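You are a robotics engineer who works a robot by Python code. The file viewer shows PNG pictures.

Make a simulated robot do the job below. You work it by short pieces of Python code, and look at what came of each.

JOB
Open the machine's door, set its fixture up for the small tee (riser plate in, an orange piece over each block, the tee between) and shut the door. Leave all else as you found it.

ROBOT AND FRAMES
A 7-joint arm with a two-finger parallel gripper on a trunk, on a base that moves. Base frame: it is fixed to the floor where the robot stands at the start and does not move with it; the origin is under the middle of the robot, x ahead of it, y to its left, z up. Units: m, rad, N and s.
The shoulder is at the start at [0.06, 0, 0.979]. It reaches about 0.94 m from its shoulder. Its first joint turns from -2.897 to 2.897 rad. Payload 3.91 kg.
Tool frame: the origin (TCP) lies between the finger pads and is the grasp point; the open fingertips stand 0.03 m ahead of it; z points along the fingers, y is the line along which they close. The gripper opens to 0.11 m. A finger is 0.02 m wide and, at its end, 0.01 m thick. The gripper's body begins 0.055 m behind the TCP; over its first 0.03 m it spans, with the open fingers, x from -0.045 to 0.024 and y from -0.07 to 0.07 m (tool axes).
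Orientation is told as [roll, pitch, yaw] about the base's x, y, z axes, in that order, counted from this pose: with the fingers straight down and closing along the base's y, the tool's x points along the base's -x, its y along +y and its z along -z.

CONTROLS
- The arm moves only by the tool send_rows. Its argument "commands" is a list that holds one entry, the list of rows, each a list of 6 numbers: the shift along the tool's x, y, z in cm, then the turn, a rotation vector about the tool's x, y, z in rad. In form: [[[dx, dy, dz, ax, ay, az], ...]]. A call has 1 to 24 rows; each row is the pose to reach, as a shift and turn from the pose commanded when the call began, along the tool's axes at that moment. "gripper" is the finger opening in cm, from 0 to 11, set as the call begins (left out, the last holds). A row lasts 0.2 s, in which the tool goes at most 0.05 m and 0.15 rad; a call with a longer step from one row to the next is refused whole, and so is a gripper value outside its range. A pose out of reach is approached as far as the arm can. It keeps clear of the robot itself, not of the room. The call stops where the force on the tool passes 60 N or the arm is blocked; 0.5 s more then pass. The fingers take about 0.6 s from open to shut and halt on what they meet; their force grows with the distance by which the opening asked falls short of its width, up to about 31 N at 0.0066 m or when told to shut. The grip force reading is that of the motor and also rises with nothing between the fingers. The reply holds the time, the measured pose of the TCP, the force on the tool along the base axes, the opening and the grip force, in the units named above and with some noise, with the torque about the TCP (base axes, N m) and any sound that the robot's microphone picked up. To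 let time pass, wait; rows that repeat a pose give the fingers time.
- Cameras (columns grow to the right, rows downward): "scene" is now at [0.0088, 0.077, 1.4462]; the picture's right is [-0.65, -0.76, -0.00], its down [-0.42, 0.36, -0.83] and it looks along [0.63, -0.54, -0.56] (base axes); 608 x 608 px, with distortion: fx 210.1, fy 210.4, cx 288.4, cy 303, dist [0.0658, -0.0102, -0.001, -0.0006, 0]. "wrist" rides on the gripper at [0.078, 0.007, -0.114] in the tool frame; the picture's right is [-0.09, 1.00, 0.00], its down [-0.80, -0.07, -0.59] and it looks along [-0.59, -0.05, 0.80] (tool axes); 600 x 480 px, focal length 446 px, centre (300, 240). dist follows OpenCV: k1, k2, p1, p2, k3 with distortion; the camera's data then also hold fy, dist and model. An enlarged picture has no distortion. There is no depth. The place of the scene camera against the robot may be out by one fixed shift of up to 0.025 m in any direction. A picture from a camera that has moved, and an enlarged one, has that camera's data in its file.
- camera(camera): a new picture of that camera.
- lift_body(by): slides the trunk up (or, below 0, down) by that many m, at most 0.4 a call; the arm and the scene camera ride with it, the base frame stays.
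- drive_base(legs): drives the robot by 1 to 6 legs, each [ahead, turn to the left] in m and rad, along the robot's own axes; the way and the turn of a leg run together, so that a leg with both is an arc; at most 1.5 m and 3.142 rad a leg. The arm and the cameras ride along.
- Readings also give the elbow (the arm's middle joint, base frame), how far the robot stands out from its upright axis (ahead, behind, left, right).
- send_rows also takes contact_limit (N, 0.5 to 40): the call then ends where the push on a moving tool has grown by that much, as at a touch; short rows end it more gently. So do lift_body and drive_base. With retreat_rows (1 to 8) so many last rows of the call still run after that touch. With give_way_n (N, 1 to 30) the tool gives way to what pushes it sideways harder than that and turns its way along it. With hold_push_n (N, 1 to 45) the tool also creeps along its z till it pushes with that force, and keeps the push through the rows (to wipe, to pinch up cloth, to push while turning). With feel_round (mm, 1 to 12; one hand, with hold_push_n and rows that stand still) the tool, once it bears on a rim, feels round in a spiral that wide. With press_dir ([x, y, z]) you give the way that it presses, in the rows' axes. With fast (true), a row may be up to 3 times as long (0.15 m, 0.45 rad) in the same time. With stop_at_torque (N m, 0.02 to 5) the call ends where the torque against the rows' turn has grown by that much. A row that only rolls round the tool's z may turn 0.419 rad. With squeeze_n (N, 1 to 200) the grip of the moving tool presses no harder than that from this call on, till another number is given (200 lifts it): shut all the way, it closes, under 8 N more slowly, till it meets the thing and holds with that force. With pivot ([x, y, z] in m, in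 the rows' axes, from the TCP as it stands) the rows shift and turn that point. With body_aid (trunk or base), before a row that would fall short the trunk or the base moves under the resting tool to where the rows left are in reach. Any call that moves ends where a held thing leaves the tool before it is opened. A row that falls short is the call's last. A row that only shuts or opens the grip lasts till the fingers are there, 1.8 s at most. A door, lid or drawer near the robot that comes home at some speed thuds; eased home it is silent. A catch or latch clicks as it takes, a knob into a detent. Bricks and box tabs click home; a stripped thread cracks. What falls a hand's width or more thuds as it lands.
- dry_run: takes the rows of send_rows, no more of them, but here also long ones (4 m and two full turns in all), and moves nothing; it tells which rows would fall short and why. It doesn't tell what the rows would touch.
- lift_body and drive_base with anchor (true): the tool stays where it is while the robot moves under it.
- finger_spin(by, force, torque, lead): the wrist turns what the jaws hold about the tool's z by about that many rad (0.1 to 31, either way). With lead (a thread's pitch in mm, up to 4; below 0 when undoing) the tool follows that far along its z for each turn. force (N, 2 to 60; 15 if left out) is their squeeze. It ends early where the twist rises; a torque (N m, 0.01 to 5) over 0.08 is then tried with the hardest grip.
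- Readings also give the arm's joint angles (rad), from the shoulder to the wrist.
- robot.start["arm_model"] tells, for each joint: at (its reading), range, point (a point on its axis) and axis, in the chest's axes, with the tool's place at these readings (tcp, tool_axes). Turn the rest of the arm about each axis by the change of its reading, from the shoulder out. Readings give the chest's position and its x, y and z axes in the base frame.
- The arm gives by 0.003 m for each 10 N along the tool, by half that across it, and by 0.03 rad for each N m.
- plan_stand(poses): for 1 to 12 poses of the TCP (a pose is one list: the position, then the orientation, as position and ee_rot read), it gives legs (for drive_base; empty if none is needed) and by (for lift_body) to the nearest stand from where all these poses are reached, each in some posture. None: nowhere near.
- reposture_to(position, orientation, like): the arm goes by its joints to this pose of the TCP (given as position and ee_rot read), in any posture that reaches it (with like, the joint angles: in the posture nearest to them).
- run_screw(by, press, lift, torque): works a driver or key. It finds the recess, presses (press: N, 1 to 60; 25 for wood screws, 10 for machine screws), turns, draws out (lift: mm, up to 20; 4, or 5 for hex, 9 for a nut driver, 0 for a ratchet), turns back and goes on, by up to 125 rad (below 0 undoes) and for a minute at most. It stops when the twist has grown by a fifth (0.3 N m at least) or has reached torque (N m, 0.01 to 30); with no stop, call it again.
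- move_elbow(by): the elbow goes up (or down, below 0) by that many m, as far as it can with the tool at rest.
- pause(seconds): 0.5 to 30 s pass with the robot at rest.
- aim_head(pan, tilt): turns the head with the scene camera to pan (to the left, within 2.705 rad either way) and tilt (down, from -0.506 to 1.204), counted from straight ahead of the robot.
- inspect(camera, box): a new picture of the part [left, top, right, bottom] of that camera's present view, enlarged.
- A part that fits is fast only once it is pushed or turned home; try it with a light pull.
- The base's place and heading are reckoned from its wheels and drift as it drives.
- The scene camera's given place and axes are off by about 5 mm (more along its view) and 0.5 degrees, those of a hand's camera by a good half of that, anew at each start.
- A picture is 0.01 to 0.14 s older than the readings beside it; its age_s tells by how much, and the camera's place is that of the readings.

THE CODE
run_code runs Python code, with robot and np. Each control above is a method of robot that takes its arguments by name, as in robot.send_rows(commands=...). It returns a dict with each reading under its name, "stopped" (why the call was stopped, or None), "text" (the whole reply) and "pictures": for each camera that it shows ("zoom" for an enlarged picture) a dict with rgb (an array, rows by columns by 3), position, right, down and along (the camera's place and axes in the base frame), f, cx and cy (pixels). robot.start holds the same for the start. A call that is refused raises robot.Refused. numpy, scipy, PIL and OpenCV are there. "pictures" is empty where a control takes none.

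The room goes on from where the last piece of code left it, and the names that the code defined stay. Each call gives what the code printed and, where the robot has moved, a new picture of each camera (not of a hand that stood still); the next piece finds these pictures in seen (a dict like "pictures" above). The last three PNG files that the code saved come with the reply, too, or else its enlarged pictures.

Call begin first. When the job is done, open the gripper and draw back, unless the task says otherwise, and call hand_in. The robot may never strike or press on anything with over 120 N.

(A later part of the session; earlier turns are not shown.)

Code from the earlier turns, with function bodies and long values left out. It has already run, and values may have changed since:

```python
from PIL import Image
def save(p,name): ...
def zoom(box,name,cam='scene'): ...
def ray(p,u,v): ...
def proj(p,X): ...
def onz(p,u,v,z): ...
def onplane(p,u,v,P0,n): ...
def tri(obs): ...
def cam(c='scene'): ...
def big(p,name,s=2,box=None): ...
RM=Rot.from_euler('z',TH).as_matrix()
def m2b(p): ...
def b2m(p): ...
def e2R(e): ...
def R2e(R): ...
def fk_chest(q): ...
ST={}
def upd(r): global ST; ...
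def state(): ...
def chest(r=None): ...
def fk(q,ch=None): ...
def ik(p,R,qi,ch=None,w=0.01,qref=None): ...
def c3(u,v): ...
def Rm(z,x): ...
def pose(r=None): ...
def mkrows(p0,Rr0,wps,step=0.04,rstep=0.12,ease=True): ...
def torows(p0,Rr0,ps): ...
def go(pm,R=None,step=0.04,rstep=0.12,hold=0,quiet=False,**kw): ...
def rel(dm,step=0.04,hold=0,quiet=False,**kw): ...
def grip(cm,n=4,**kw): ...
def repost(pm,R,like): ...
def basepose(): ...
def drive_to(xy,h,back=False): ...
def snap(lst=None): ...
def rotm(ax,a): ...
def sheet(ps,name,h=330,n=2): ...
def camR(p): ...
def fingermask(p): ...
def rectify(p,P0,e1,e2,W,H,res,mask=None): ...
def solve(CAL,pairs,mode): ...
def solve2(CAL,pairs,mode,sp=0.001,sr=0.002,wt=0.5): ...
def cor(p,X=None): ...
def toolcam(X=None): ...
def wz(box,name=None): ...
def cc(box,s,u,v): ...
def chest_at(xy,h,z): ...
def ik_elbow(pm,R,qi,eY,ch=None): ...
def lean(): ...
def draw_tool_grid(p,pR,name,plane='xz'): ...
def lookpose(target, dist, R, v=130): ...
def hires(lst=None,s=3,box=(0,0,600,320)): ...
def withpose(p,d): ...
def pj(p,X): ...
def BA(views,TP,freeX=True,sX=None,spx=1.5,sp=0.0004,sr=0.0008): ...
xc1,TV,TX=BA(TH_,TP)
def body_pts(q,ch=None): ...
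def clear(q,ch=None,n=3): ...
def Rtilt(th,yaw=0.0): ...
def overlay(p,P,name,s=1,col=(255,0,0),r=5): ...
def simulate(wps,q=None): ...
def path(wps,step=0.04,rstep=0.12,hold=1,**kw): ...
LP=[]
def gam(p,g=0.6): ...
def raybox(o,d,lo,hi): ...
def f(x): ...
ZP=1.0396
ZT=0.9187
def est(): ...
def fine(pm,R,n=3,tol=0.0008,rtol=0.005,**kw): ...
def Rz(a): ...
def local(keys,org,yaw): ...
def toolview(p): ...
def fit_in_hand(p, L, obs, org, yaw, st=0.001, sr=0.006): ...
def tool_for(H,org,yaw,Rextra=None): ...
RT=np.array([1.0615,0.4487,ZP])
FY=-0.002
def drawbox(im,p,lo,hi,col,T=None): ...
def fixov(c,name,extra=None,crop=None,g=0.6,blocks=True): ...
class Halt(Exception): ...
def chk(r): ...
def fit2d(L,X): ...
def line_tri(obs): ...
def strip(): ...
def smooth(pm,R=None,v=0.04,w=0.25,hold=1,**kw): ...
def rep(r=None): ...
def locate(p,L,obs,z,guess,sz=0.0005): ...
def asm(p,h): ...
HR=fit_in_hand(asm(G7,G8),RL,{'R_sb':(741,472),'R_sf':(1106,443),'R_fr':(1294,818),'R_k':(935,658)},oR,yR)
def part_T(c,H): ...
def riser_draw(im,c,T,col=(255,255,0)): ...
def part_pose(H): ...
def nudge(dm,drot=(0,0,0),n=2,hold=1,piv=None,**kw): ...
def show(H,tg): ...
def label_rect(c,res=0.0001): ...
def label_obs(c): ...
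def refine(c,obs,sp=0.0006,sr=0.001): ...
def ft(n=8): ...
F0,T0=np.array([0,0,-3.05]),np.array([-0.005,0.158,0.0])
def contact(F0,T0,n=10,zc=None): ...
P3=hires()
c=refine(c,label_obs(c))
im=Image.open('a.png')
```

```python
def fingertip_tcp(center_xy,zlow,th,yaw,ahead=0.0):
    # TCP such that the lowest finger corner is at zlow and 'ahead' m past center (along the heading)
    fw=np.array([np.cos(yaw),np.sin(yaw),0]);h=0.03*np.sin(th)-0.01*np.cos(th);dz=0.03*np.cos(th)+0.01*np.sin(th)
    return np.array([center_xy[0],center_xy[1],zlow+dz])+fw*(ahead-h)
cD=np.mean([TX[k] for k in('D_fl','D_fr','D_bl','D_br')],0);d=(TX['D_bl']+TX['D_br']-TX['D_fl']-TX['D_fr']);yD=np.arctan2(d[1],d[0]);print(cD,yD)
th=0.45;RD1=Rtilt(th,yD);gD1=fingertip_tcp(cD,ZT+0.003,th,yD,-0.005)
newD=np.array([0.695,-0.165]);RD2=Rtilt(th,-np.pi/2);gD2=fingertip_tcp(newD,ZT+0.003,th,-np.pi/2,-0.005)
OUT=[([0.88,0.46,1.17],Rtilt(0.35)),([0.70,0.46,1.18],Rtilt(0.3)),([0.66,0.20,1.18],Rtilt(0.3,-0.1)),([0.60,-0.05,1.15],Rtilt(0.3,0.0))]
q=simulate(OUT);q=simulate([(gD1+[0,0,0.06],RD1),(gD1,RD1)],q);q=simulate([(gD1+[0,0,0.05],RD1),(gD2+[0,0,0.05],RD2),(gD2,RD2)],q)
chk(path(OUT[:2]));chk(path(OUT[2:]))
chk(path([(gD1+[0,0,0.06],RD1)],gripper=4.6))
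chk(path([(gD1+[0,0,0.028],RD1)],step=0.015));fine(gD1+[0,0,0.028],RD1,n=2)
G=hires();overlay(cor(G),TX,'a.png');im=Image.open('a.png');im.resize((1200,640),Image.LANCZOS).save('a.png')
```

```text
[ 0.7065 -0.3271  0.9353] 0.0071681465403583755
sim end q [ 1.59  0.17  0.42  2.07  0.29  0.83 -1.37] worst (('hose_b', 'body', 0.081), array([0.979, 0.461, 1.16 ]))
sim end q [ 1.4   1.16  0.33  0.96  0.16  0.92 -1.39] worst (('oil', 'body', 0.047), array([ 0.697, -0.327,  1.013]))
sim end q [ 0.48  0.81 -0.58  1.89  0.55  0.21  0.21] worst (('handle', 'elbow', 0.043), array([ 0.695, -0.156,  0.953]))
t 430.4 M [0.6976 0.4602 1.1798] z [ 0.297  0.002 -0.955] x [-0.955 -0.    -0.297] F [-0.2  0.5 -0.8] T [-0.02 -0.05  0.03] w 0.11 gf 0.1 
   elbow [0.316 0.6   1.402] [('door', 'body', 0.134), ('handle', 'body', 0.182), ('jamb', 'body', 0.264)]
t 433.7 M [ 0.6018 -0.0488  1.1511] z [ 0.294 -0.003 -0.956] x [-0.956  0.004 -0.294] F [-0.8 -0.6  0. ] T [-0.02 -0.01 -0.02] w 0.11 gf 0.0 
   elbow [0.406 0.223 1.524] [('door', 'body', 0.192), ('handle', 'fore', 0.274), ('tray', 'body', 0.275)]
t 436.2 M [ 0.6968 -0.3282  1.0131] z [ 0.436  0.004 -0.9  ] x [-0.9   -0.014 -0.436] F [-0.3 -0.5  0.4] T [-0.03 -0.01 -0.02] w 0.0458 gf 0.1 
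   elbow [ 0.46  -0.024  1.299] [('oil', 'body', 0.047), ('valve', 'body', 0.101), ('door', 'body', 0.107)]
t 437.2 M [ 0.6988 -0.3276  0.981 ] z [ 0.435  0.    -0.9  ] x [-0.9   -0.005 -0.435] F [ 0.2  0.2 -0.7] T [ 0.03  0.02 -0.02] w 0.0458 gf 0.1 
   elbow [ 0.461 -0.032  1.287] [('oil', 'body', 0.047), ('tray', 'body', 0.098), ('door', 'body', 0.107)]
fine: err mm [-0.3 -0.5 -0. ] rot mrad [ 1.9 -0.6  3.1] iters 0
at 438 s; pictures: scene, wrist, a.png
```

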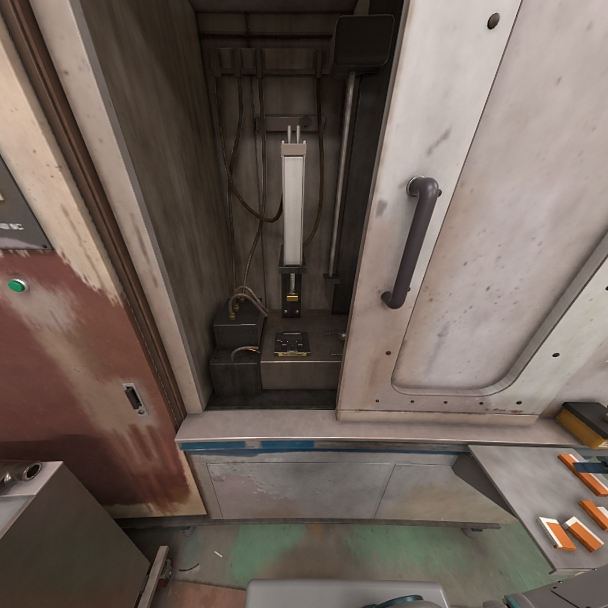

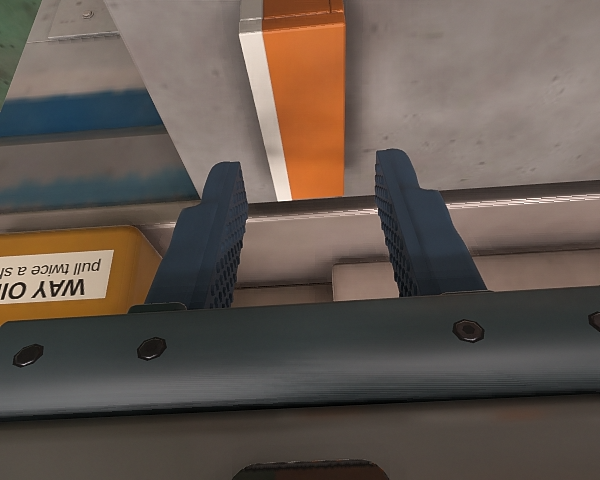

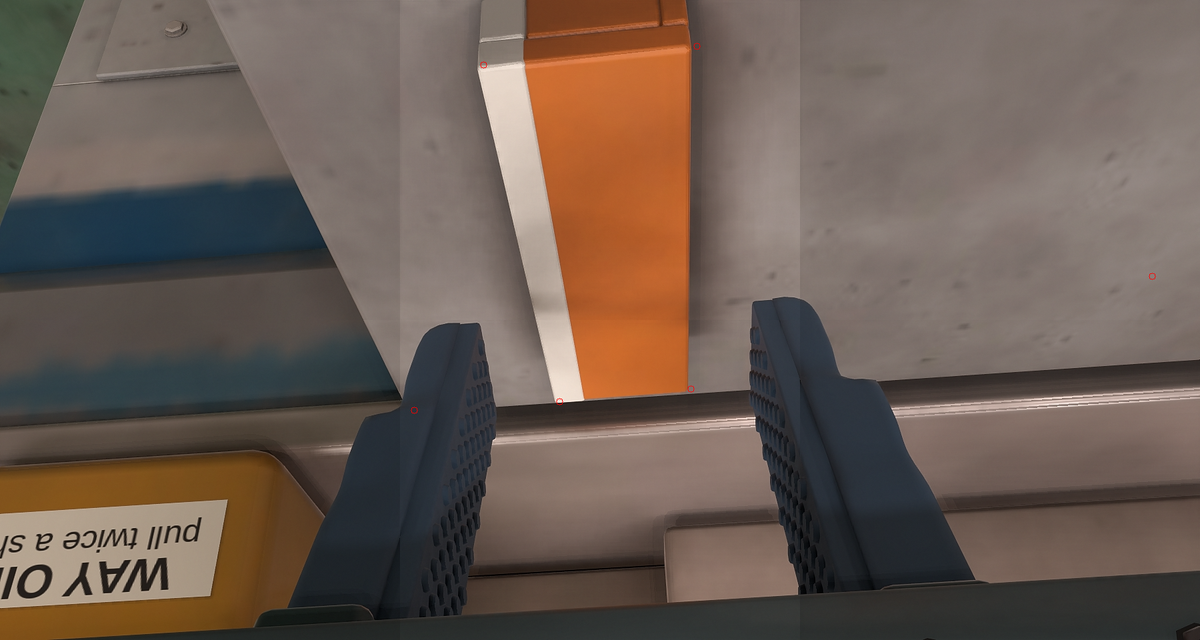

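```python
newD=np.array([0.705,-0.17]);RD2=Rtilt(th,-0.9);gD2=fingertip_tcp(newD,ZT+0.003,th,-0.9,-0.005)
simulate([(gD1+[0,0,0.04],RD1),(gD2+[0,0,0.04],RD2),(gD2,RD2)])
chk(go(gD1,RD1,step=0.006,contact_limit=6,hold=1))
chk(grip(0,6));rep(state())
if not(0.027<ST['grip_width']<0.034 and ST['gripper_force']>25): raise Halt('grip')
smooth(gD1+[0,0,0.035],RD1,v=0.04)
smooth(gD2+[0,0,0.035],RD2,v=0.08,w=0.4)
smooth(gD2+[0,0,0.006],RD2,v=0.03)
r=go(gD2+[0,0,-0.002],RD2,step=0.0015,contact_limit=4)
nudge([0,0,-0.0008])
chk(grip(4.6,4))
chk(rel([0,0,0.05],step=0.015))
yD2=np.pi/2-0.9-yD*0
R=Rtilt(0.1,yD2);pm=lookpose([newD[0],newD[1],0.93],0.24,R,110);print(pm);simulate([(pm,R)])
chk(path([(pm,R)],gripper=11))
G=hires();save(G,'a.png')
```

```text
sim end q [ 1.08  0.7   0.06  1.92  0.35  0.08 -0.5 ] worst (('oil', 'body', 0.047), array([ 0.697, -0.327,  0.993]))
t 439.7 M [ 0.6988 -0.3267  0.953 ] z [ 0.435  0.006 -0.9  ] x [-0.9   -0.005 -0.435] F [0.6 0.4 0. ] T [0.02 0.03 0.02] w 0.0458 gf 0.1 
t 441.3 M [ 0.6997 -0.3269  0.9518] z [ 0.435  0.004 -0.9  ] x [-0.9   -0.005 -0.435] F [-0.2 -0.9  0.7] T [-0.01 -0.   -0.01] w 0.0297 gf 31.5 
   > mean force: [0.11, -0.05, 0.14]
t 441.8 M [ 0.6997 -0.3269  0.9518] z [ 0.435  0.004 -0.9  ] x [-0.9   -0.005 -0.435] F [-0.3 -0.4  0.1] T [ 0.02 -0.    0.  ] w 0.0297 gf 30.5 
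   > mean force: [-0.1, -0.38, -0.09]
t 443.9 M [ 0.6962 -0.3275  0.9894] z [ 0.435  0.004 -0.9  ] x [-0.9   -0.005 -0.435] F [-0.7 -0.  -0.2] T [-0.01 -0.    0.01] w 0.0297 gf 31.0 
t 447.9 M [ 0.6987 -0.1633  0.9871] z [ 0.274 -0.339 -0.9  ] x [-0.561  0.704 -0.436] F [-0.2 -0.5 -0.7] T [-0.03  0.01 -0.01] w 0.0297 gf 31.3 
t 449.9 M [ 0.7005 -0.1609  0.9598] z [ 0.274 -0.339 -0.9  ] x [-0.561  0.704 -0.436] F [-0.3 -0.5  0.2] T [-0.03 -0.02  0.02] w 0.0297 gf 31.7 
t 452.1 M [ 0.6995 -0.1644  0.9543] z [ 0.266 -0.343 -0.901] x [-0.558  0.707 -0.434] F [-0.6 -1.   0.2] T [-0.01  0.02 -0.02] w 0.0297 gf 31.2 STOP
   > stopped in row 7: the force on the tool changed by as much as was asked; the commanded pose now lies on the ro
t 454.0 M [ 0.6993 -0.1624  0.9537] z [ 0.266 -0.343 -0.901] x [-0.558  0.707 -0.434] F [-0.3 -0.2 -0.1] T [-0.01 -0.01  0.  ] w 0.0457 gf 0.1 
   > mean force: [-0.19, -0.14, 0.03]
t 455.2 M [ 0.7003 -0.1621  1.004 ] z [ 0.266 -0.343 -0.901] x [-0.558  0.707 -0.434] F [-0.   0.3 -1. ] T [ 0.01 -0.02  0.08] w 0.0457 gf 0.1 
[ 0.6916 -0.1787  1.0426]
sim end q [ 1.31  0.74  0.35  1.48 -0.17  0.97 -1.62] worst (('door', 'body', 0.056), array([ 0.692, -0.179,  1.043]))
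t 458.4 M [ 0.6911 -0.18    1.0414] z [ 0.074  0.062 -0.995] x [-0.778 -0.62  -0.097] F [ 0.6  0.3 -1.5] T [-0.01 -0.07  0.  ] w 0.1097 gf 0.1 
   elbow [0.487 0.048 1.411] [('door', 'body', 0.055), ('oil', 'body', 0.155), ('valve', 'body', 0.163)]
at 459 s; pictures: scene, wrist, a.png
```

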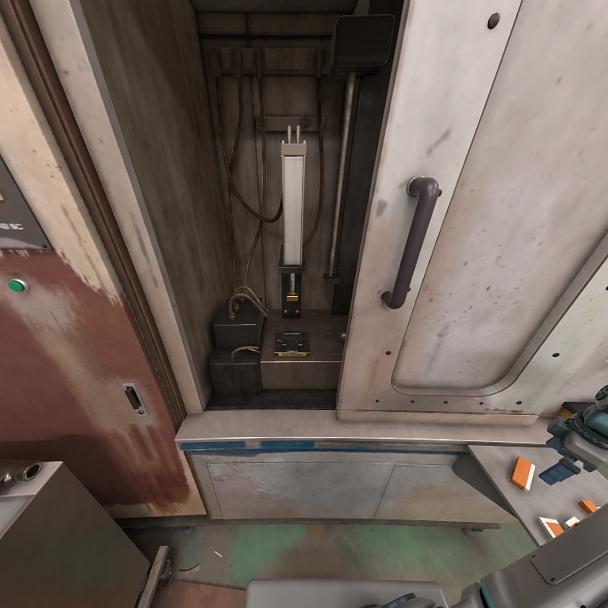

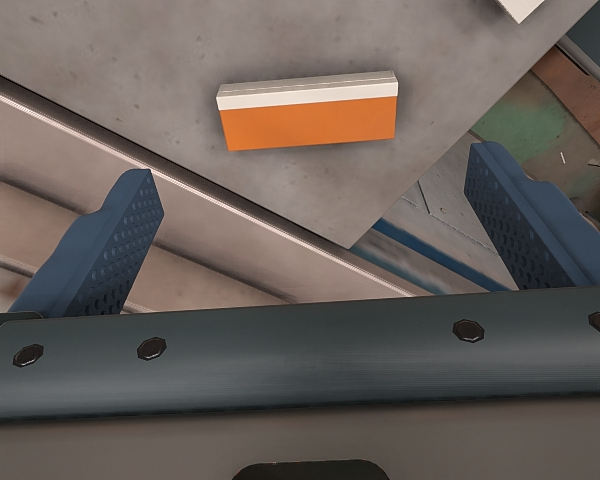

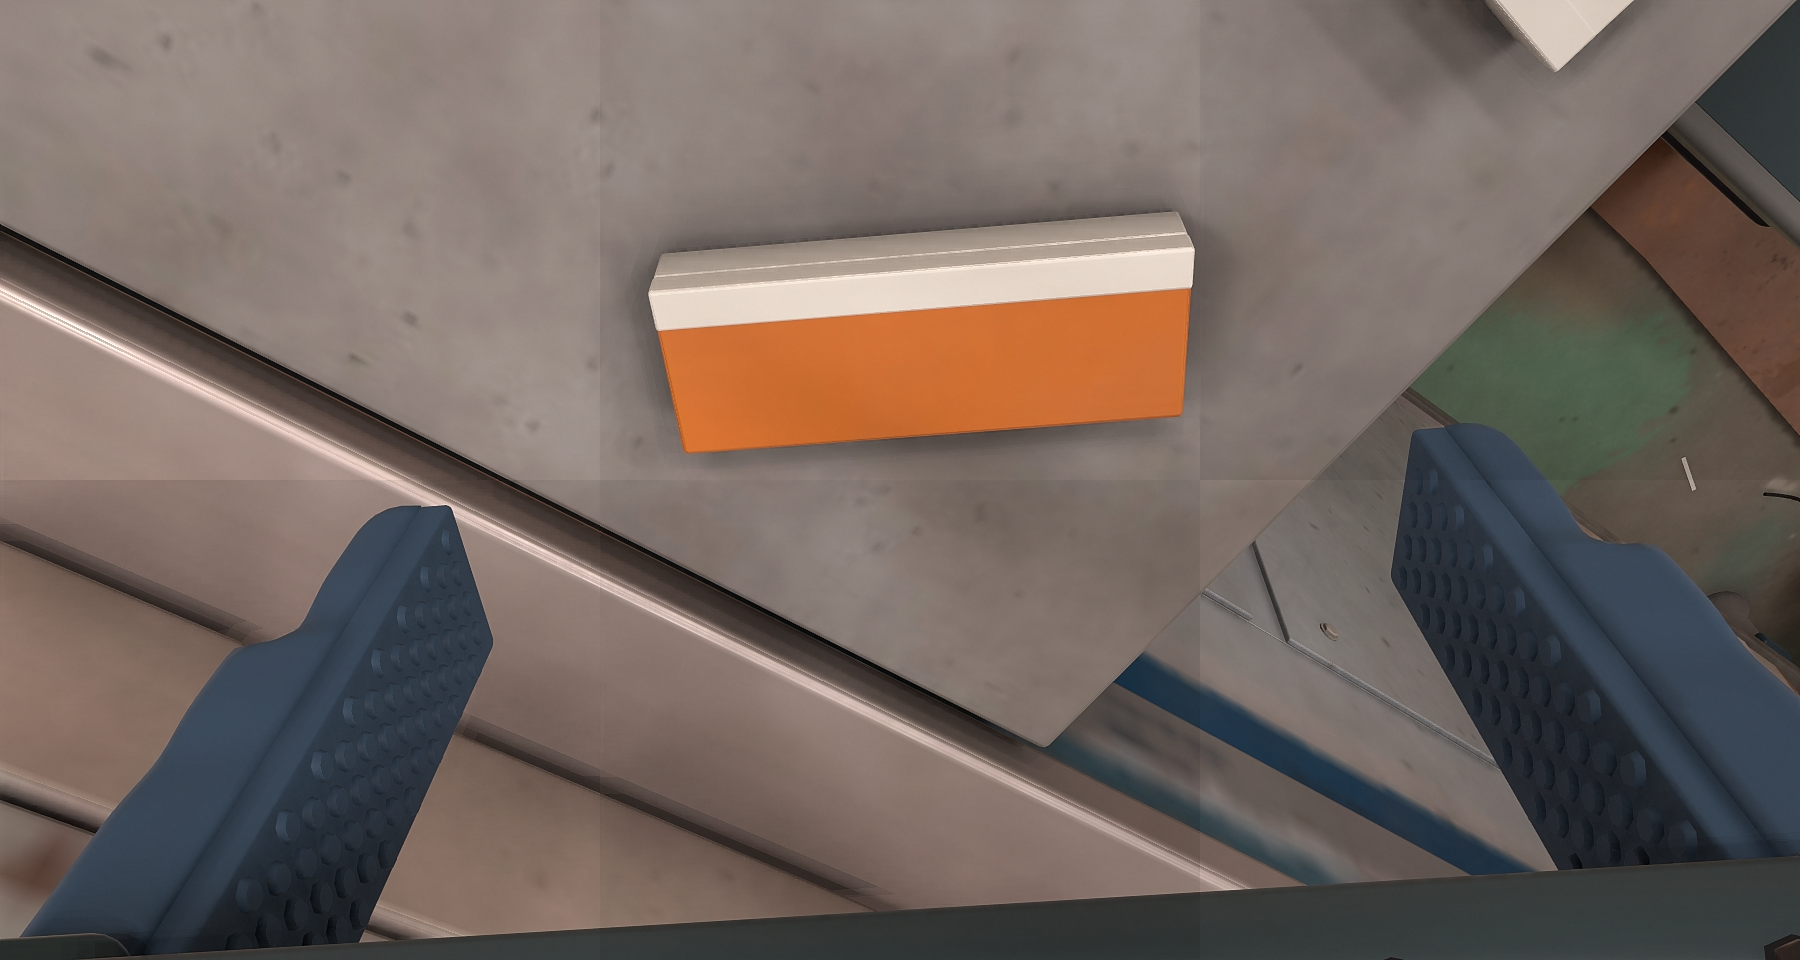

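```python
HC=0.0165
DL={'fr':np.array([-0.0172,-0.04415,HC]),'fl':np.array([-0.0172,0.04415,HC]),'br':np.array([0.0131,-0.04415,HC]),'bl':np.array([0.0131,0.04415,HC])}
oD,yDn=locate(G,DL,{'fr':(650,293),'fl':(1194,248),'br':(686,452),'bl':(1182,414)},ZT,[0.705,-0.17,0.67])
for uv in[(657,330),(1190,288)]: print((Rz(-yDn)@(b2m(onz(cor(G),*uv,oD[2]+HC))-oD)*1000).round(1))
TH7=0.72
RD3=Rtilt(TH7,yDn);gD3=fingertip_tcp(oD,ZT+0.003,TH7,yDn,-0.003)
simulate([(gD3+[0,0,0.05],RD3),(gD3,RD3)])
chk(path([(gD3+[0,0,0.05],RD3)],gripper=10.4))
chk(path([(gD3+[0,0,0.025],RD3)],step=0.015));fine(gD3+[0,0,0.025],RD3,n=2)
chk(go(gD3,RD3,step=0.006,contact_limit=6,hold=1))
Ga=hires()
chk(grip(0,6));Gb=hires();rep()
save(Gb,'a.png')
```

```text
loc [ 0.7061 -0.168   0.9181  0.6653] max px 1.6714776427527909
[-10.6 -44.3  16.5]
[-10.3  43.9  16.5]
sim end q [ 1.62  1.11  0.63  1.36  0.14  1.03 -1.99] worst (('tray', 'cam', 0.043), array([ 0.694, -0.177,  0.951]))
t 461.2 M [ 0.695  -0.177   1.0003] z [ 0.52   0.402 -0.754] x [-0.594 -0.465 -0.657] F [ 0.3 -0.3 -0.8] T [-0.02 -0.01  0.01] w 0.1041 gf 0.0 
   elbow [ 0.402 -0.021  1.331] [('door', 'body', 0.086), ('tray', 'cam', 0.091), ('ledge', 'body', 0.125)]
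t 462.3 M [ 0.6946 -0.176   0.9759] z [ 0.516  0.414 -0.75 ] x [-0.588 -0.466 -0.662] F [-0.4 -0.4 -0.4] T [ 0.01  0.   -0.01] w 0.1041 gf 0.0 
   elbow [ 0.401 -0.023  1.31 ] [('tray', 'cam', 0.065), ('door', 'body', 0.085), ('ledge', 'body', 0.105)]
fine: err mm [ 0.5 -0.4 -0.6] rot mrad [-4.3 -0.8  2.7] iters 2
t 466.2 M [ 0.6937 -0.179   0.9512] z [ 0.519  0.408 -0.751] x [-0.589 -0.466 -0.66 ] F [-0.   0.7 -0.5] T [ 0.01 -0.03 -0.02] w 0.1041 gf 0.1 
t 468.3 M [ 0.6945 -0.1786  0.9515] z [ 0.518  0.409 -0.751] x [-0.589 -0.466 -0.66 ] F [0.7 0.5 0.8] T [-0.01  0.02 -0.02] w 0.088 gf 30.8 
   > mean force: [0.02, 0.17, 0.21]
t 468.8 M [ 0.6945 -0.1786  0.9515] z [ 0.518  0.409 -0.751] x [-0.589 -0.466 -0.66 ] F [0.5 0.2 0.7] T [0.03 0.   0.  ] w 0.088 gf 30.8 
   > mean force: [0.12, 0.32, 0.47]
at 469 s; pictures: scene, wrist, a.png
```

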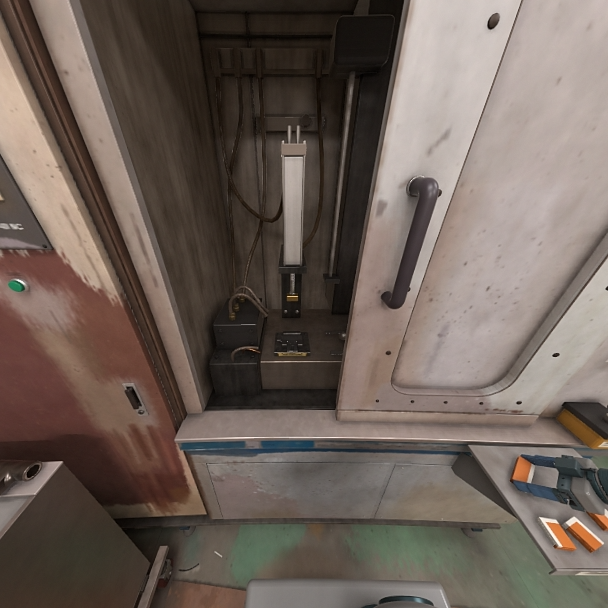

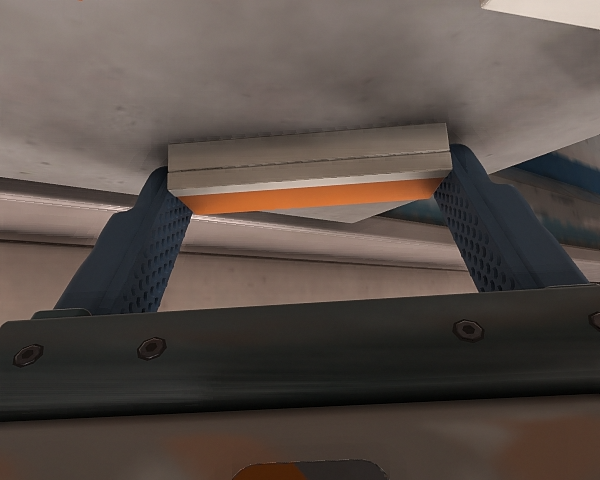

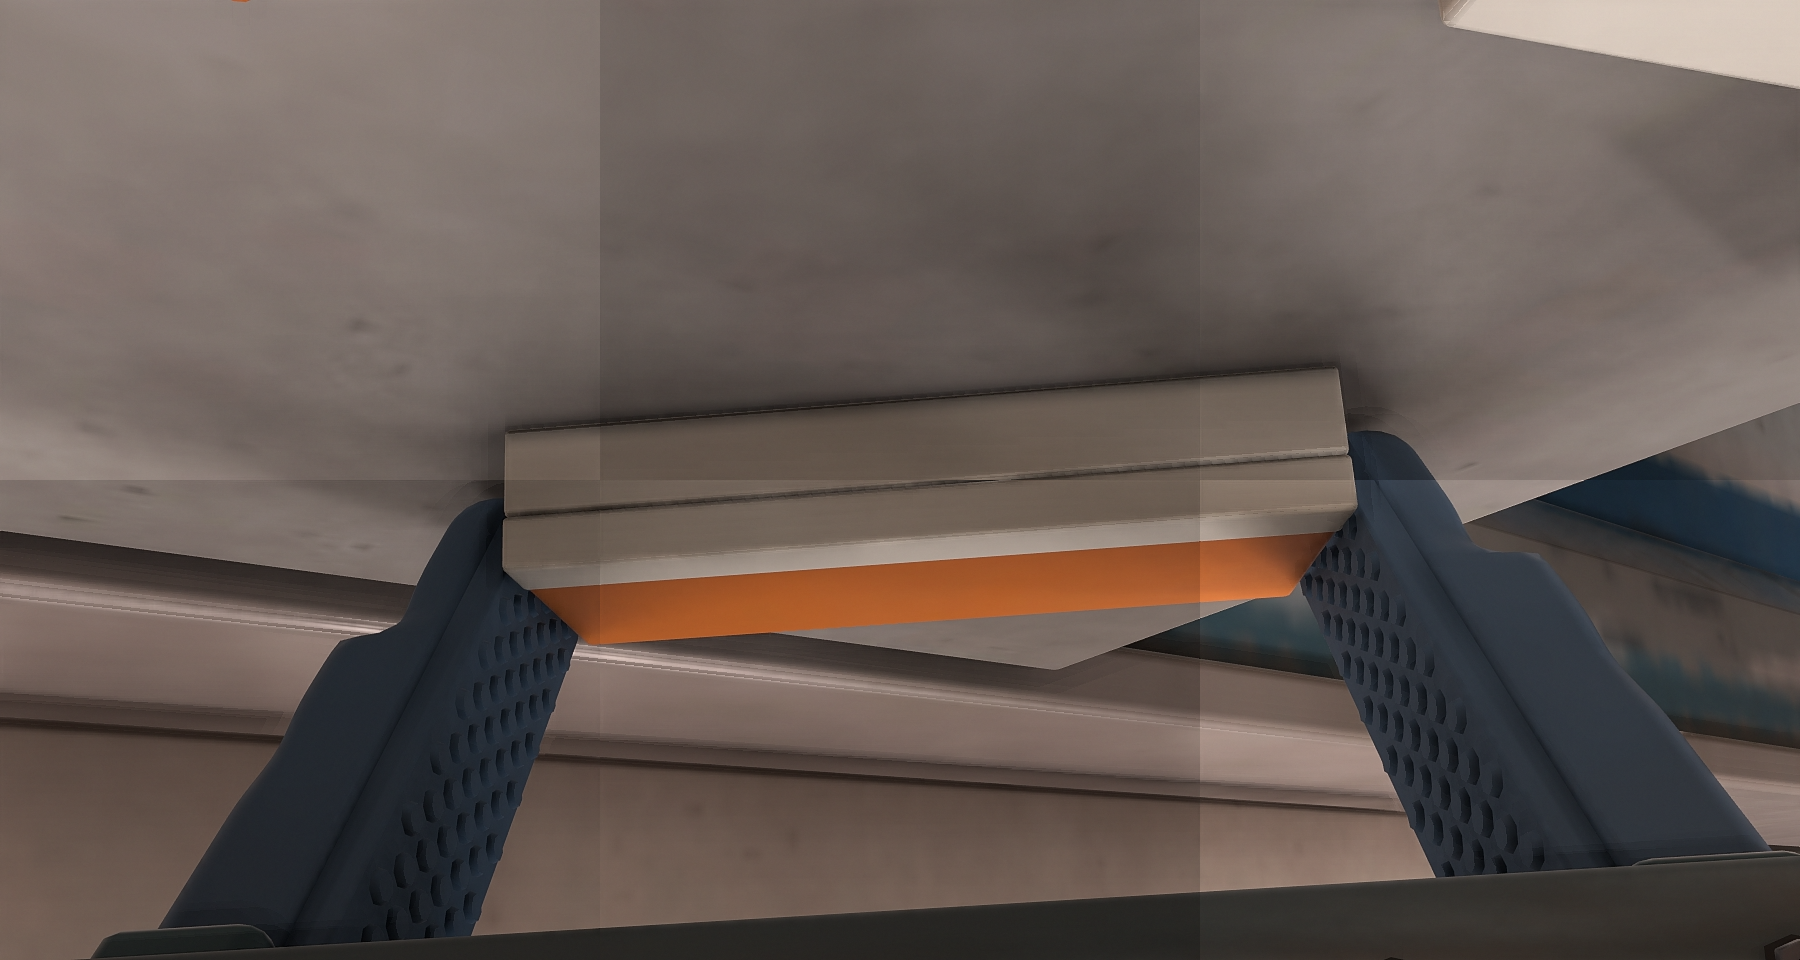

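```python
DL['fr0']=DL['fr']*[1,1,0];DL['fl0']=DL['fl']*[1,1,0]
HD=fit_in_hand(Gb,DL,{'fr':(503,571),'fl':(1357,508),'br':(590,645),'bl':(1291,596),'fr0':(506,431),'fl0':(1338,367)},np.r_[oD[:2],ZT],yDn,st=0.0006,sr=0.004)
TG={'D':np.array([1.1645,0.44885,ZP+0.006]),'C':np.array([1.1343,0.5064,ZP+0.006]),'B':np.array([1.09535,0.48155,ZP+0.006]),'A':np.array([1.09535,0.41595,ZP+0.006])}
IN=[([0.63,-0.08,1.10],Rtilt(0.4,0.2)),([0.66,0.20,1.16],Rtilt(0.3,0.0)),([0.70,0.46,1.16],Rtilt(0.3)),([0.90,0.455,1.14],Rtilt(0.55))]
pm,R=tool_for(HD,TG['D']+[0,0,0.016],FY);print(pm)
simulate([(gD3+[0,0,0.05],RD3)]+IN+[(pm+[-0.10,0,0.025],R),(pm+[-0.02,0,0.005],R),(pm,R)])
smooth(gD3+[0,0,0.05],RD3,v=0.05)
chk(path(IN[:2],step=0.025,rstep=0.08));chk(path(IN[2:],step=0.025,rstep=0.08))
```

```text
in hand: d rot mrad, mm [ 1.7  3.4  2.9  0.7 -0.7  0.6] res px [ 1.8  1.8 -0.2  2.6 -1.   2.7  0.2  2.6  0.2 -4.1 -1.1 -5.7]
[1.1483 0.449  1.0933]
sim end q [ 2.34 -1.2   1.86  1.28  1.51  0.77 -0.58] worst (('hose', 'body', 0.027), array([1.128, 0.449, 1.098]))
t 470.7 M [ 0.6935 -0.1775  1.0003] z [ 0.518  0.407 -0.752] x [-0.59  -0.467 -0.659] F [-0.6  0.3 -0.6] T [0.03 0.   0.03] w 0.088 gf 31.2 
t 475.5 M [0.6615 0.2019 1.1609] z [ 0.296  0.004 -0.955] x [-0.955  0.003 -0.296] F [-0.8 -0.1 -1.3] T [0.   0.02 0.03] w 0.088 gf 31.6 
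   elbow [0.421 0.46  1.515] [('handle', 'wrist', 0.112), ('door', 'body', 0.133), ('ledge', 'body', 0.305)]
t 480.2 M [0.8996 0.4536 1.1398] z [ 0.524 -0.004 -0.852] x [-0.852 -0.006 -0.524] F [ 0.8  0.4 -0.9] T [-0.01  0.03  0.  ] w 0.088 gf 31.3 
   elbow [0.487 0.606 1.398] [('door', 'body', 0.085), ('lbox', 'body', 0.15), ('handle', 'wrist', 0.167)]
at 480 s; pictures: scene, wrist
```

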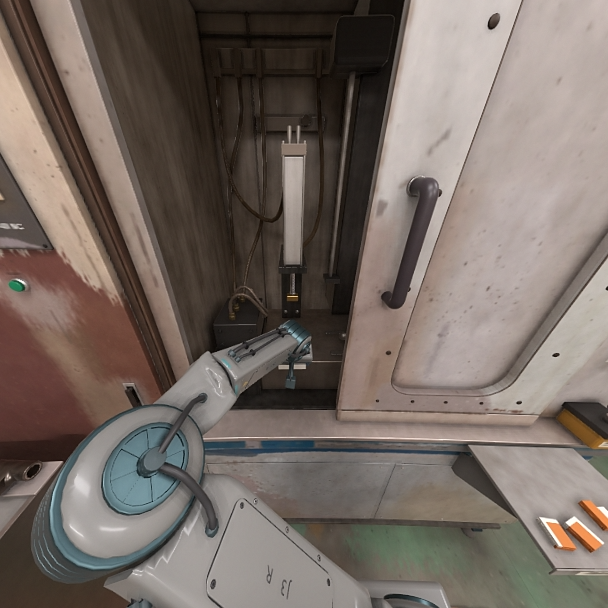

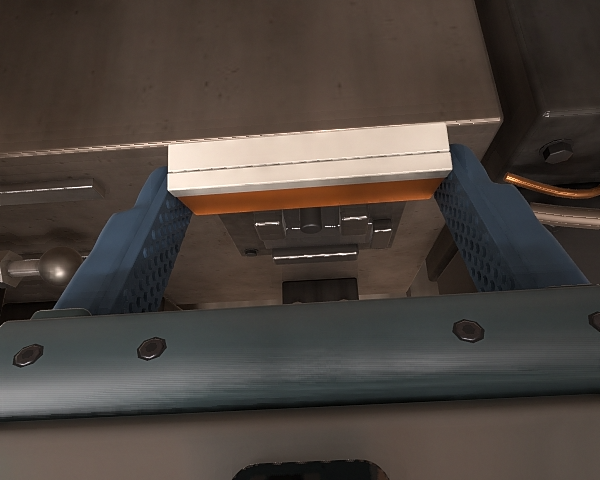

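```python
DL['fr0'][2]=DL['fl0'][2]=0.0008
HD=fit_in_hand(Gb,DL,{'fr':(503,571),'fl':(1357,508),'br':(590,645),'bl':(1291,596),'fr0':(506,431),'fl0':(1338,367)},np.r_[oD[:2],ZT],yDn,st=0.0006,sr=0.004)
pm,R=tool_for(HD,TG['D']+[0,0,0.014],FY)
smooth(pm+[-0.12,0,0.03],R,v=0.08)
smooth(pm+[-0.05,0,0.025],R,v=0.04)
chk(go(pm+[-0.0,0,0.006],R,step=0.005,contact_limit=6,hold=1))
chk(go(pm,R,step=0.003,contact_limit=5,hold=1));fine(pm,R,n=2,contact_limit=5)
def cap_draw(im,c,T,lo,hi,plo,phi):
    drawbox(im,c,lo,hi,(255,255,0),T);drawbox(im,c,plo,phi,(0,255,255),T)
DBOX=([-0.0172,-0.04415,0.0008],[0.0131,0.04415,HC],[-0.010,-0.041,0.0008],[0.010,0.041,0.0009])
P=hires();c=cor(P);T=part_T(c,HD);show(HD,TG['D'])
fixov(c,'a.png',lambda im: cap_draw(im,c,T,*DBOX))
```

```text
in hand: d rot mrad, mm [ 1.9  1.9  3.4  0.6 -0.7  0.4] res px [ 1.1 -0.7  0.  -0.2 -1.4  0.9  0.5  0.8 -0.5  0.2  0.1 -1.4]
t 483.2 M [1.028  0.4485 1.1215] z [ 0.66  -0.005 -0.751] x [-0.751  0.001 -0.66 ] F [ 0.3  0.5 -0.3] T [-0.02 -0.02 -0.02] w 0.088 gf 31.2 
t 486.7 M [1.0999 0.4493 1.1157] z [ 0.665 -0.002 -0.747] x [-0.746  0.007 -0.665] F [ 0.3 -1.4 -0.1] T [-0.02  0.02 -0.02] w 0.088 gf 31.0 
t 489.8 M [1.1468 0.45   1.0979] z [ 0.66  -0.005 -0.751] x [-0.751 -0.005 -0.66 ] F [ 0.8 -0.2 -1. ] T [-0.05  0.02  0.  ] w 0.088 gf 31.0 
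t 491.4 M [1.1494 0.446  1.0918] z [ 0.658  0.001 -0.753] x [-0.753  0.002 -0.658] F [-0.7 -0.   0.3] T [-0.01  0.02 -0.01] w 0.088 gf 31.1 
fine: err mm [-0.3 -0.2 -1. ] rot mrad [ 4.4  4.2 -1.4] iters 2
part - target mm [ 0.5  0.1 15. ] rot mrad [-4.4 -4.2 -0.5] F [ 0.   0.  -0.6] T [-0.04  0.01  0.03] gf 31.2
at 495 s; pictures: scene, wrist, a.png
```

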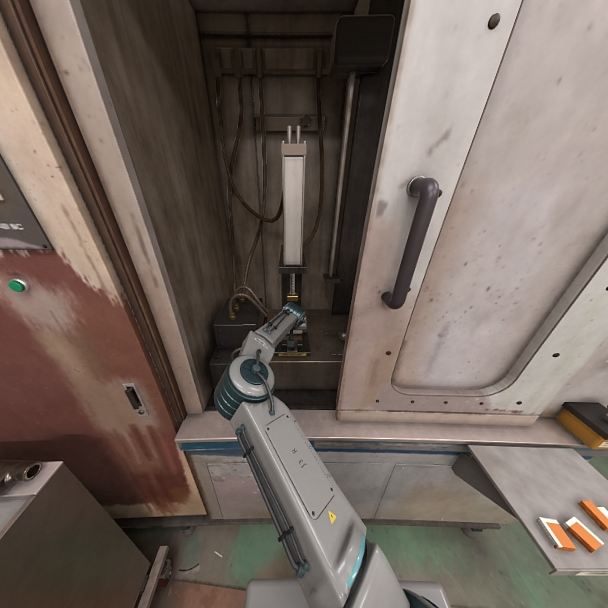

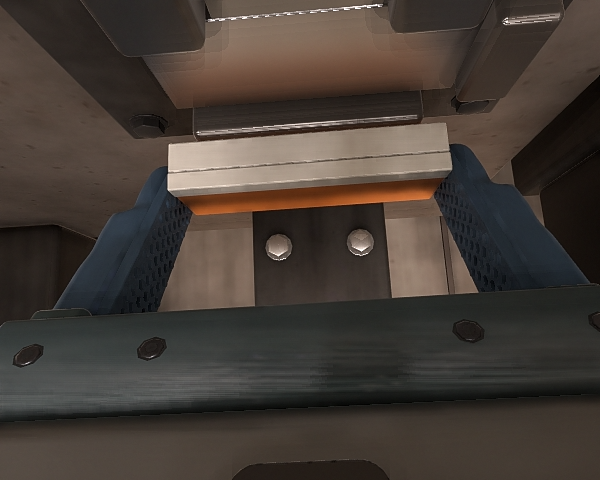

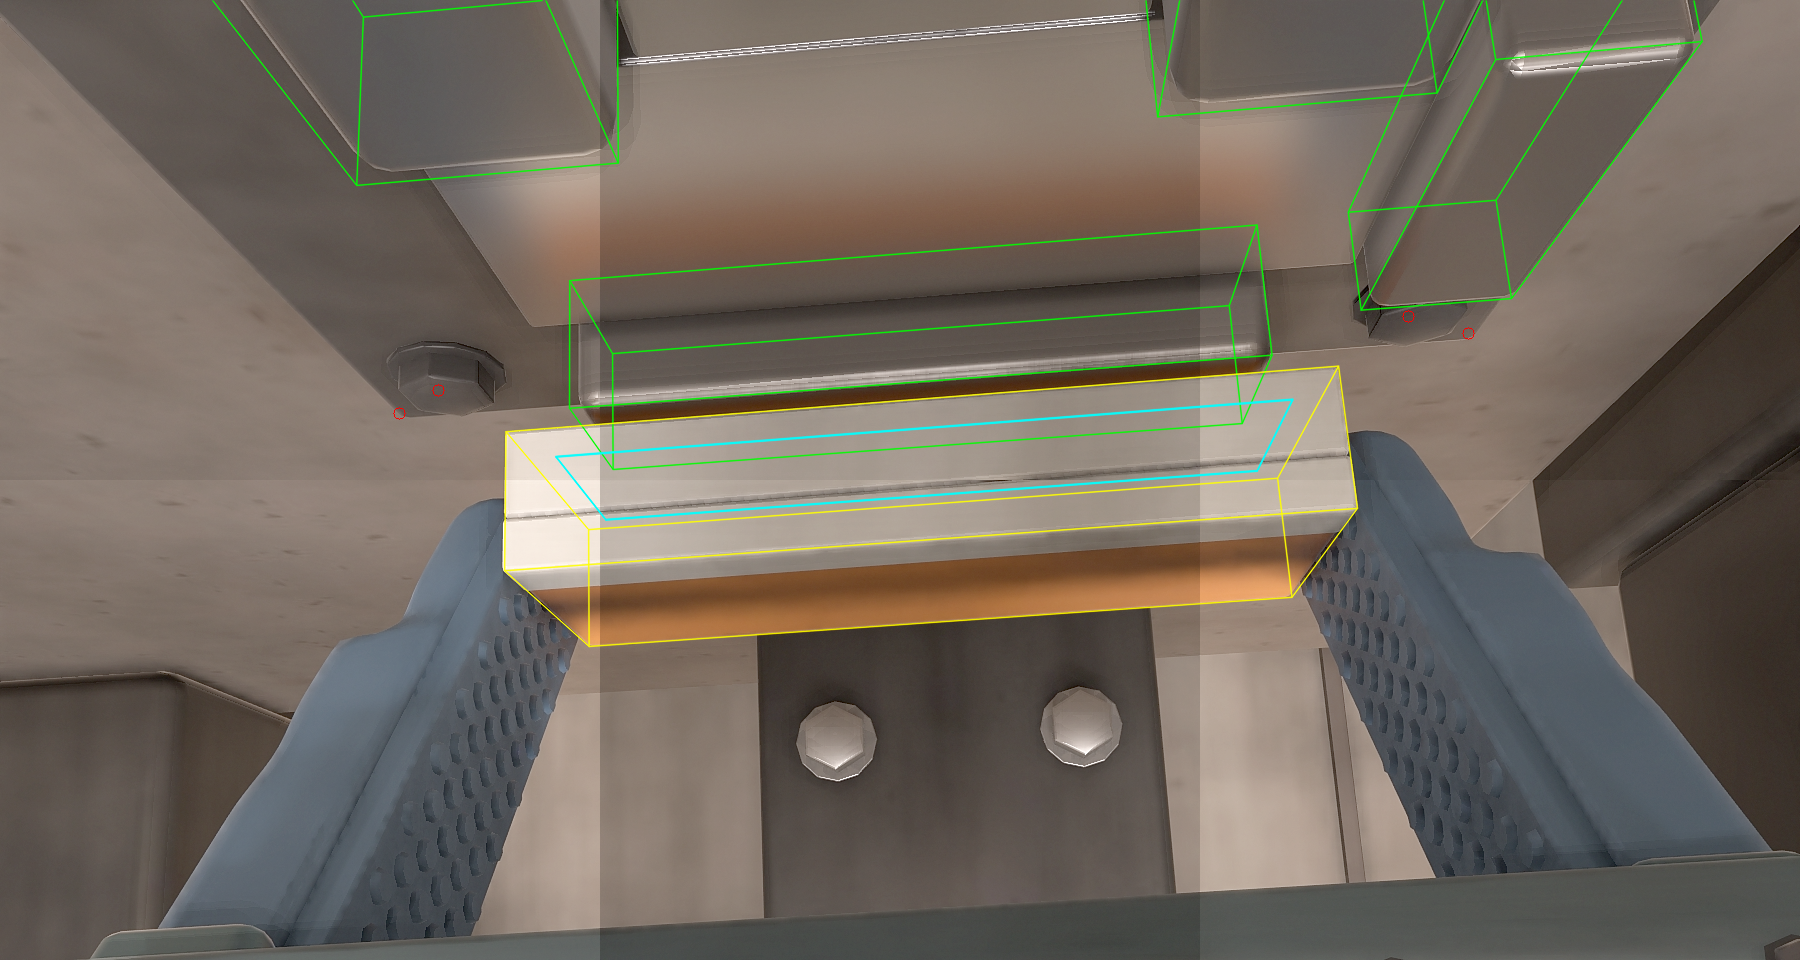

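```python
def lower(H,tg,Fb,steps=14,dz=0.002,fz=3.0,gain=0.0004):
    for i in range(steps):
        F=RM.T@np.array(ST['mean force'])-Fb
        lat=np.where(np.abs(F[:2])>1.2,np.clip(F[:2]*gain,-0.001,0.001),0)
        r=nudge([lat[0],lat[1],-dz],n=3,contact_limit=8);stp=r['stopped'];d,e=show(H,tg)
        F=RM.T@np.array(ST['mean force'])-Fb
        if ST['gripper_force']<25: raise Halt('grip')
        if stp: print(stp[:60])
        if stp or F[2]>fz: break
    return d
Fb,Tb=ft(4);print(Fb,Tb)
nudge([-0.0003,0.0004,0],[0.004,0.004,0]);show(HD,TG['D'])
d=lower(HD,TG['D'],Fb)
```

```text
[ 0.1229 -0.0258 -0.545 ] [ 0.0101  0.0089 -0.0075]
part - target mm [ 0.5  0.3 15.5] rot mrad [ 3.1 -4.7 -1.6] F [ 0.1 -0.1 -0.4] T [-0.01  0.01  0.04] gf 30.5
part - target mm [ 1.1  0.2 13.5] rot mrad [ 3.2 -5.8 -1. ] F [ 0.5  0.  -0.5] T [ 0.   -0.01 -0.01] gf 31.0
part - target mm [ 0.2  1.7 12. ] rot mrad [ 3.1 -5.5 -1.9] F [ 0.4 -0.6 -0.5] T [0.01 0.   0.05] gf 30.9
part - target mm [-0.6  0.8  9.3] rot mrad [ 3.3 -5.  -1.4] F [ 0.1 -0.5 -0.6] T [-0.01 -0.    0.01] gf 29.5
part - target mm [1.5 0.6 6.3] rot mrad [ 1.6 -4.8 -2.5] F [ 0.3 -2.1 -0.8] T [-0.05 -0.01 -0.07] gf 30.8
part - target mm [1.1 0.8 4.6] rot mrad [ 3.8 -5.6 -0.5] F [ 0.1 -0.1 -0.5] T [-0.03  0.01  0.  ] gf 31.2
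part - target mm [ 0.9 -0.5  1.5] rot mrad [ 2.7 -6.8  0.6] F [ 2.  -0.1  0.3] T [ 0.   -0.06  0.06] gf 31.3
part - target mm [1.5 0.8 0.2] rot mrad [ 3.4 -4.6 -0.5] F [-0.1 -0.3 -0.3] T [-0.02  0.02  0.03] gf 31.5
part - target mm [ 2.4 -0.8 -0.7] rot mrad [ 3.  -4.6 -1.1] F [-0.2  0.3 -0.1] T [-0.04  0.03 -0.02] gf 31.3
part - target mm [ 1.7 -0.3  0.2] rot mrad [ 2.5 -9.1 -0. ] F [ 0.4 -0.2  4.4] T [-0.05 -0.04  0.01] gf 31.2
at 513 s; pictures: scene, wrist
```

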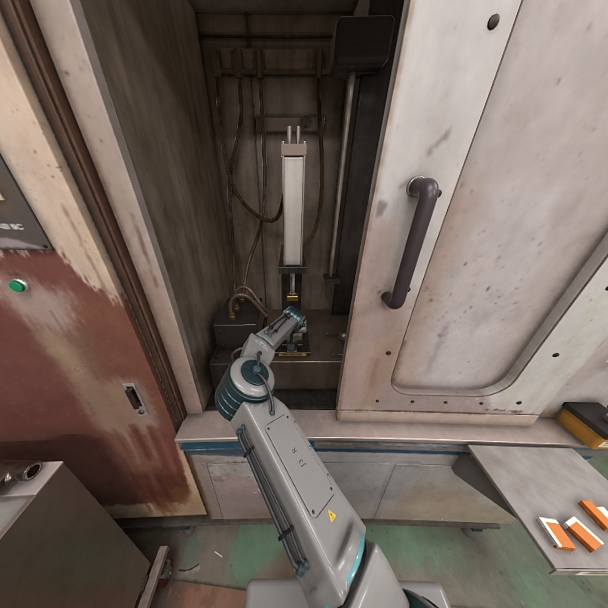

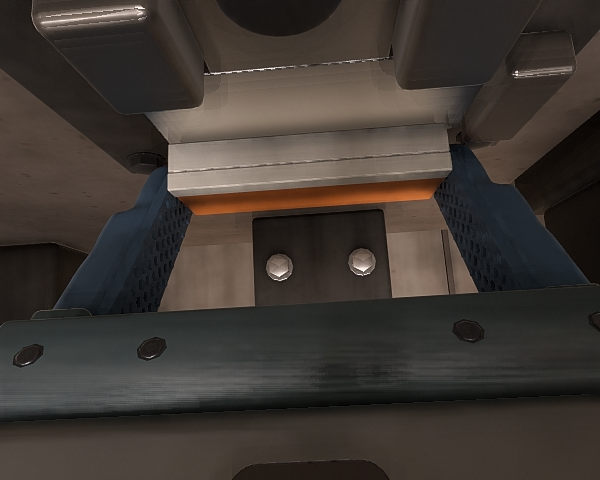

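```python
def snug(H,tg,dirn,Fb,n=5,lim=2.0):
    dirn=np.array(dirn,float)
    for i in range(n):
        nudge(dirn*0.0007,n=1);show(H,tg)
        if -(RM.T@np.array(ST['mean force'])-Fb)@dirn>lim: break
nudge([0,0,0.0012]);show(HD,TG['D'])
snug(HD,TG['D'],[1,0,0],Fb)
nudge([-0.0005,0,-0.0005]);show(HD,TG['D'])
chk(grip(10.0,4))
chk(rel([-0.005,0,0.03],step=0.007,contact_limit=8))
chk(path([([1.06,0.45,1.13],Rtilt(0.6)),LP[0]],step=0.02,gripper=11))
def inspect_fix(extra=None,crop=(450,200,1350,900),name='a.png'):
    P=hires();c=cor(P);c=refine(c,label_obs(c))
    fixov(c,name,(lambda im: extra(im,c)) if extra else None,crop=crop,blocks=False,g=0.75)
    im=Image.open(name);im.resize((int(im.width*1.6),int(im.height*1.6)),Image.LANCZOS).save(name);return c
cD_=inspect_fix(lambda im,c: drawbox(im,c,*DBOX[:2],(0,255,255),(RM@Rz(FY),m2b(TG['D']))))
```

```text
part - target mm [ 2.1 -0.7 -0.3] rot mrad [ 1.1 -5.4 -2. ] F [ 0.2 -0.1  0.9] T [-0.05 -0.03 -0.02] gf 30.4
part - target mm [ 2.  -0.8 -0. ] rot mrad [ 2.4 -2.9  0.7] F [-1.6  0.3  0.6] T [-0.05  0.08  0.05] gf 31.1
part - target mm [ 2.1 -0.8  0. ] rot mrad [ 2.3 -3.1  0.7] F [-3.  -0.3  1.7] T [-0.05  0.1   0.02] gf 31.5
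part - target mm [ 2.2 -1.4  0. ] rot mrad [ 2.3 -5.1  0.4] F [-0.1 -0.3  2.8] T [-0.09  0.03  0.03] gf 30.7
t 518.6 M [1.1498 0.449  1.0759] z [ 0.666 -0.    -0.746] x [-0.746  0.    -0.666] F [-0.1  0.3  0. ] T [-0.01  0.05  0.03] w 0.1 gf 0.0 
   > mean force: [0.07, 0.05, 0.28]
t 520.3 M [1.1461 0.4484 1.1039] z [ 0.666 -0.002 -0.746] x [-0.746  0.    -0.666] F [ 0.7 -0.2 -0.5] T [-0.    0.01 -0.01] w 0.1 gf 0.0 
t 522.6 M [1.0096 0.4605 1.1615] z [ 0.246 -0.005 -0.969] x [-0.969 -0.001 -0.246] F [ 0.4 -0.4 -0.8] T [ 0.02 -0.    0.01] w 0.1097 gf 0.1 
   elbow [0.623 0.566 1.352] [('hose_b', 'body', 0.059), ('hose', 'body', 0.064), ('pad', 'body', 0.073)]
refine n 7 rot [-0.1  0.   0.1] shift [ 0.87 -0.1   0.08] res 0.5
at 523 s; pictures: scene, wrist, a.png
```

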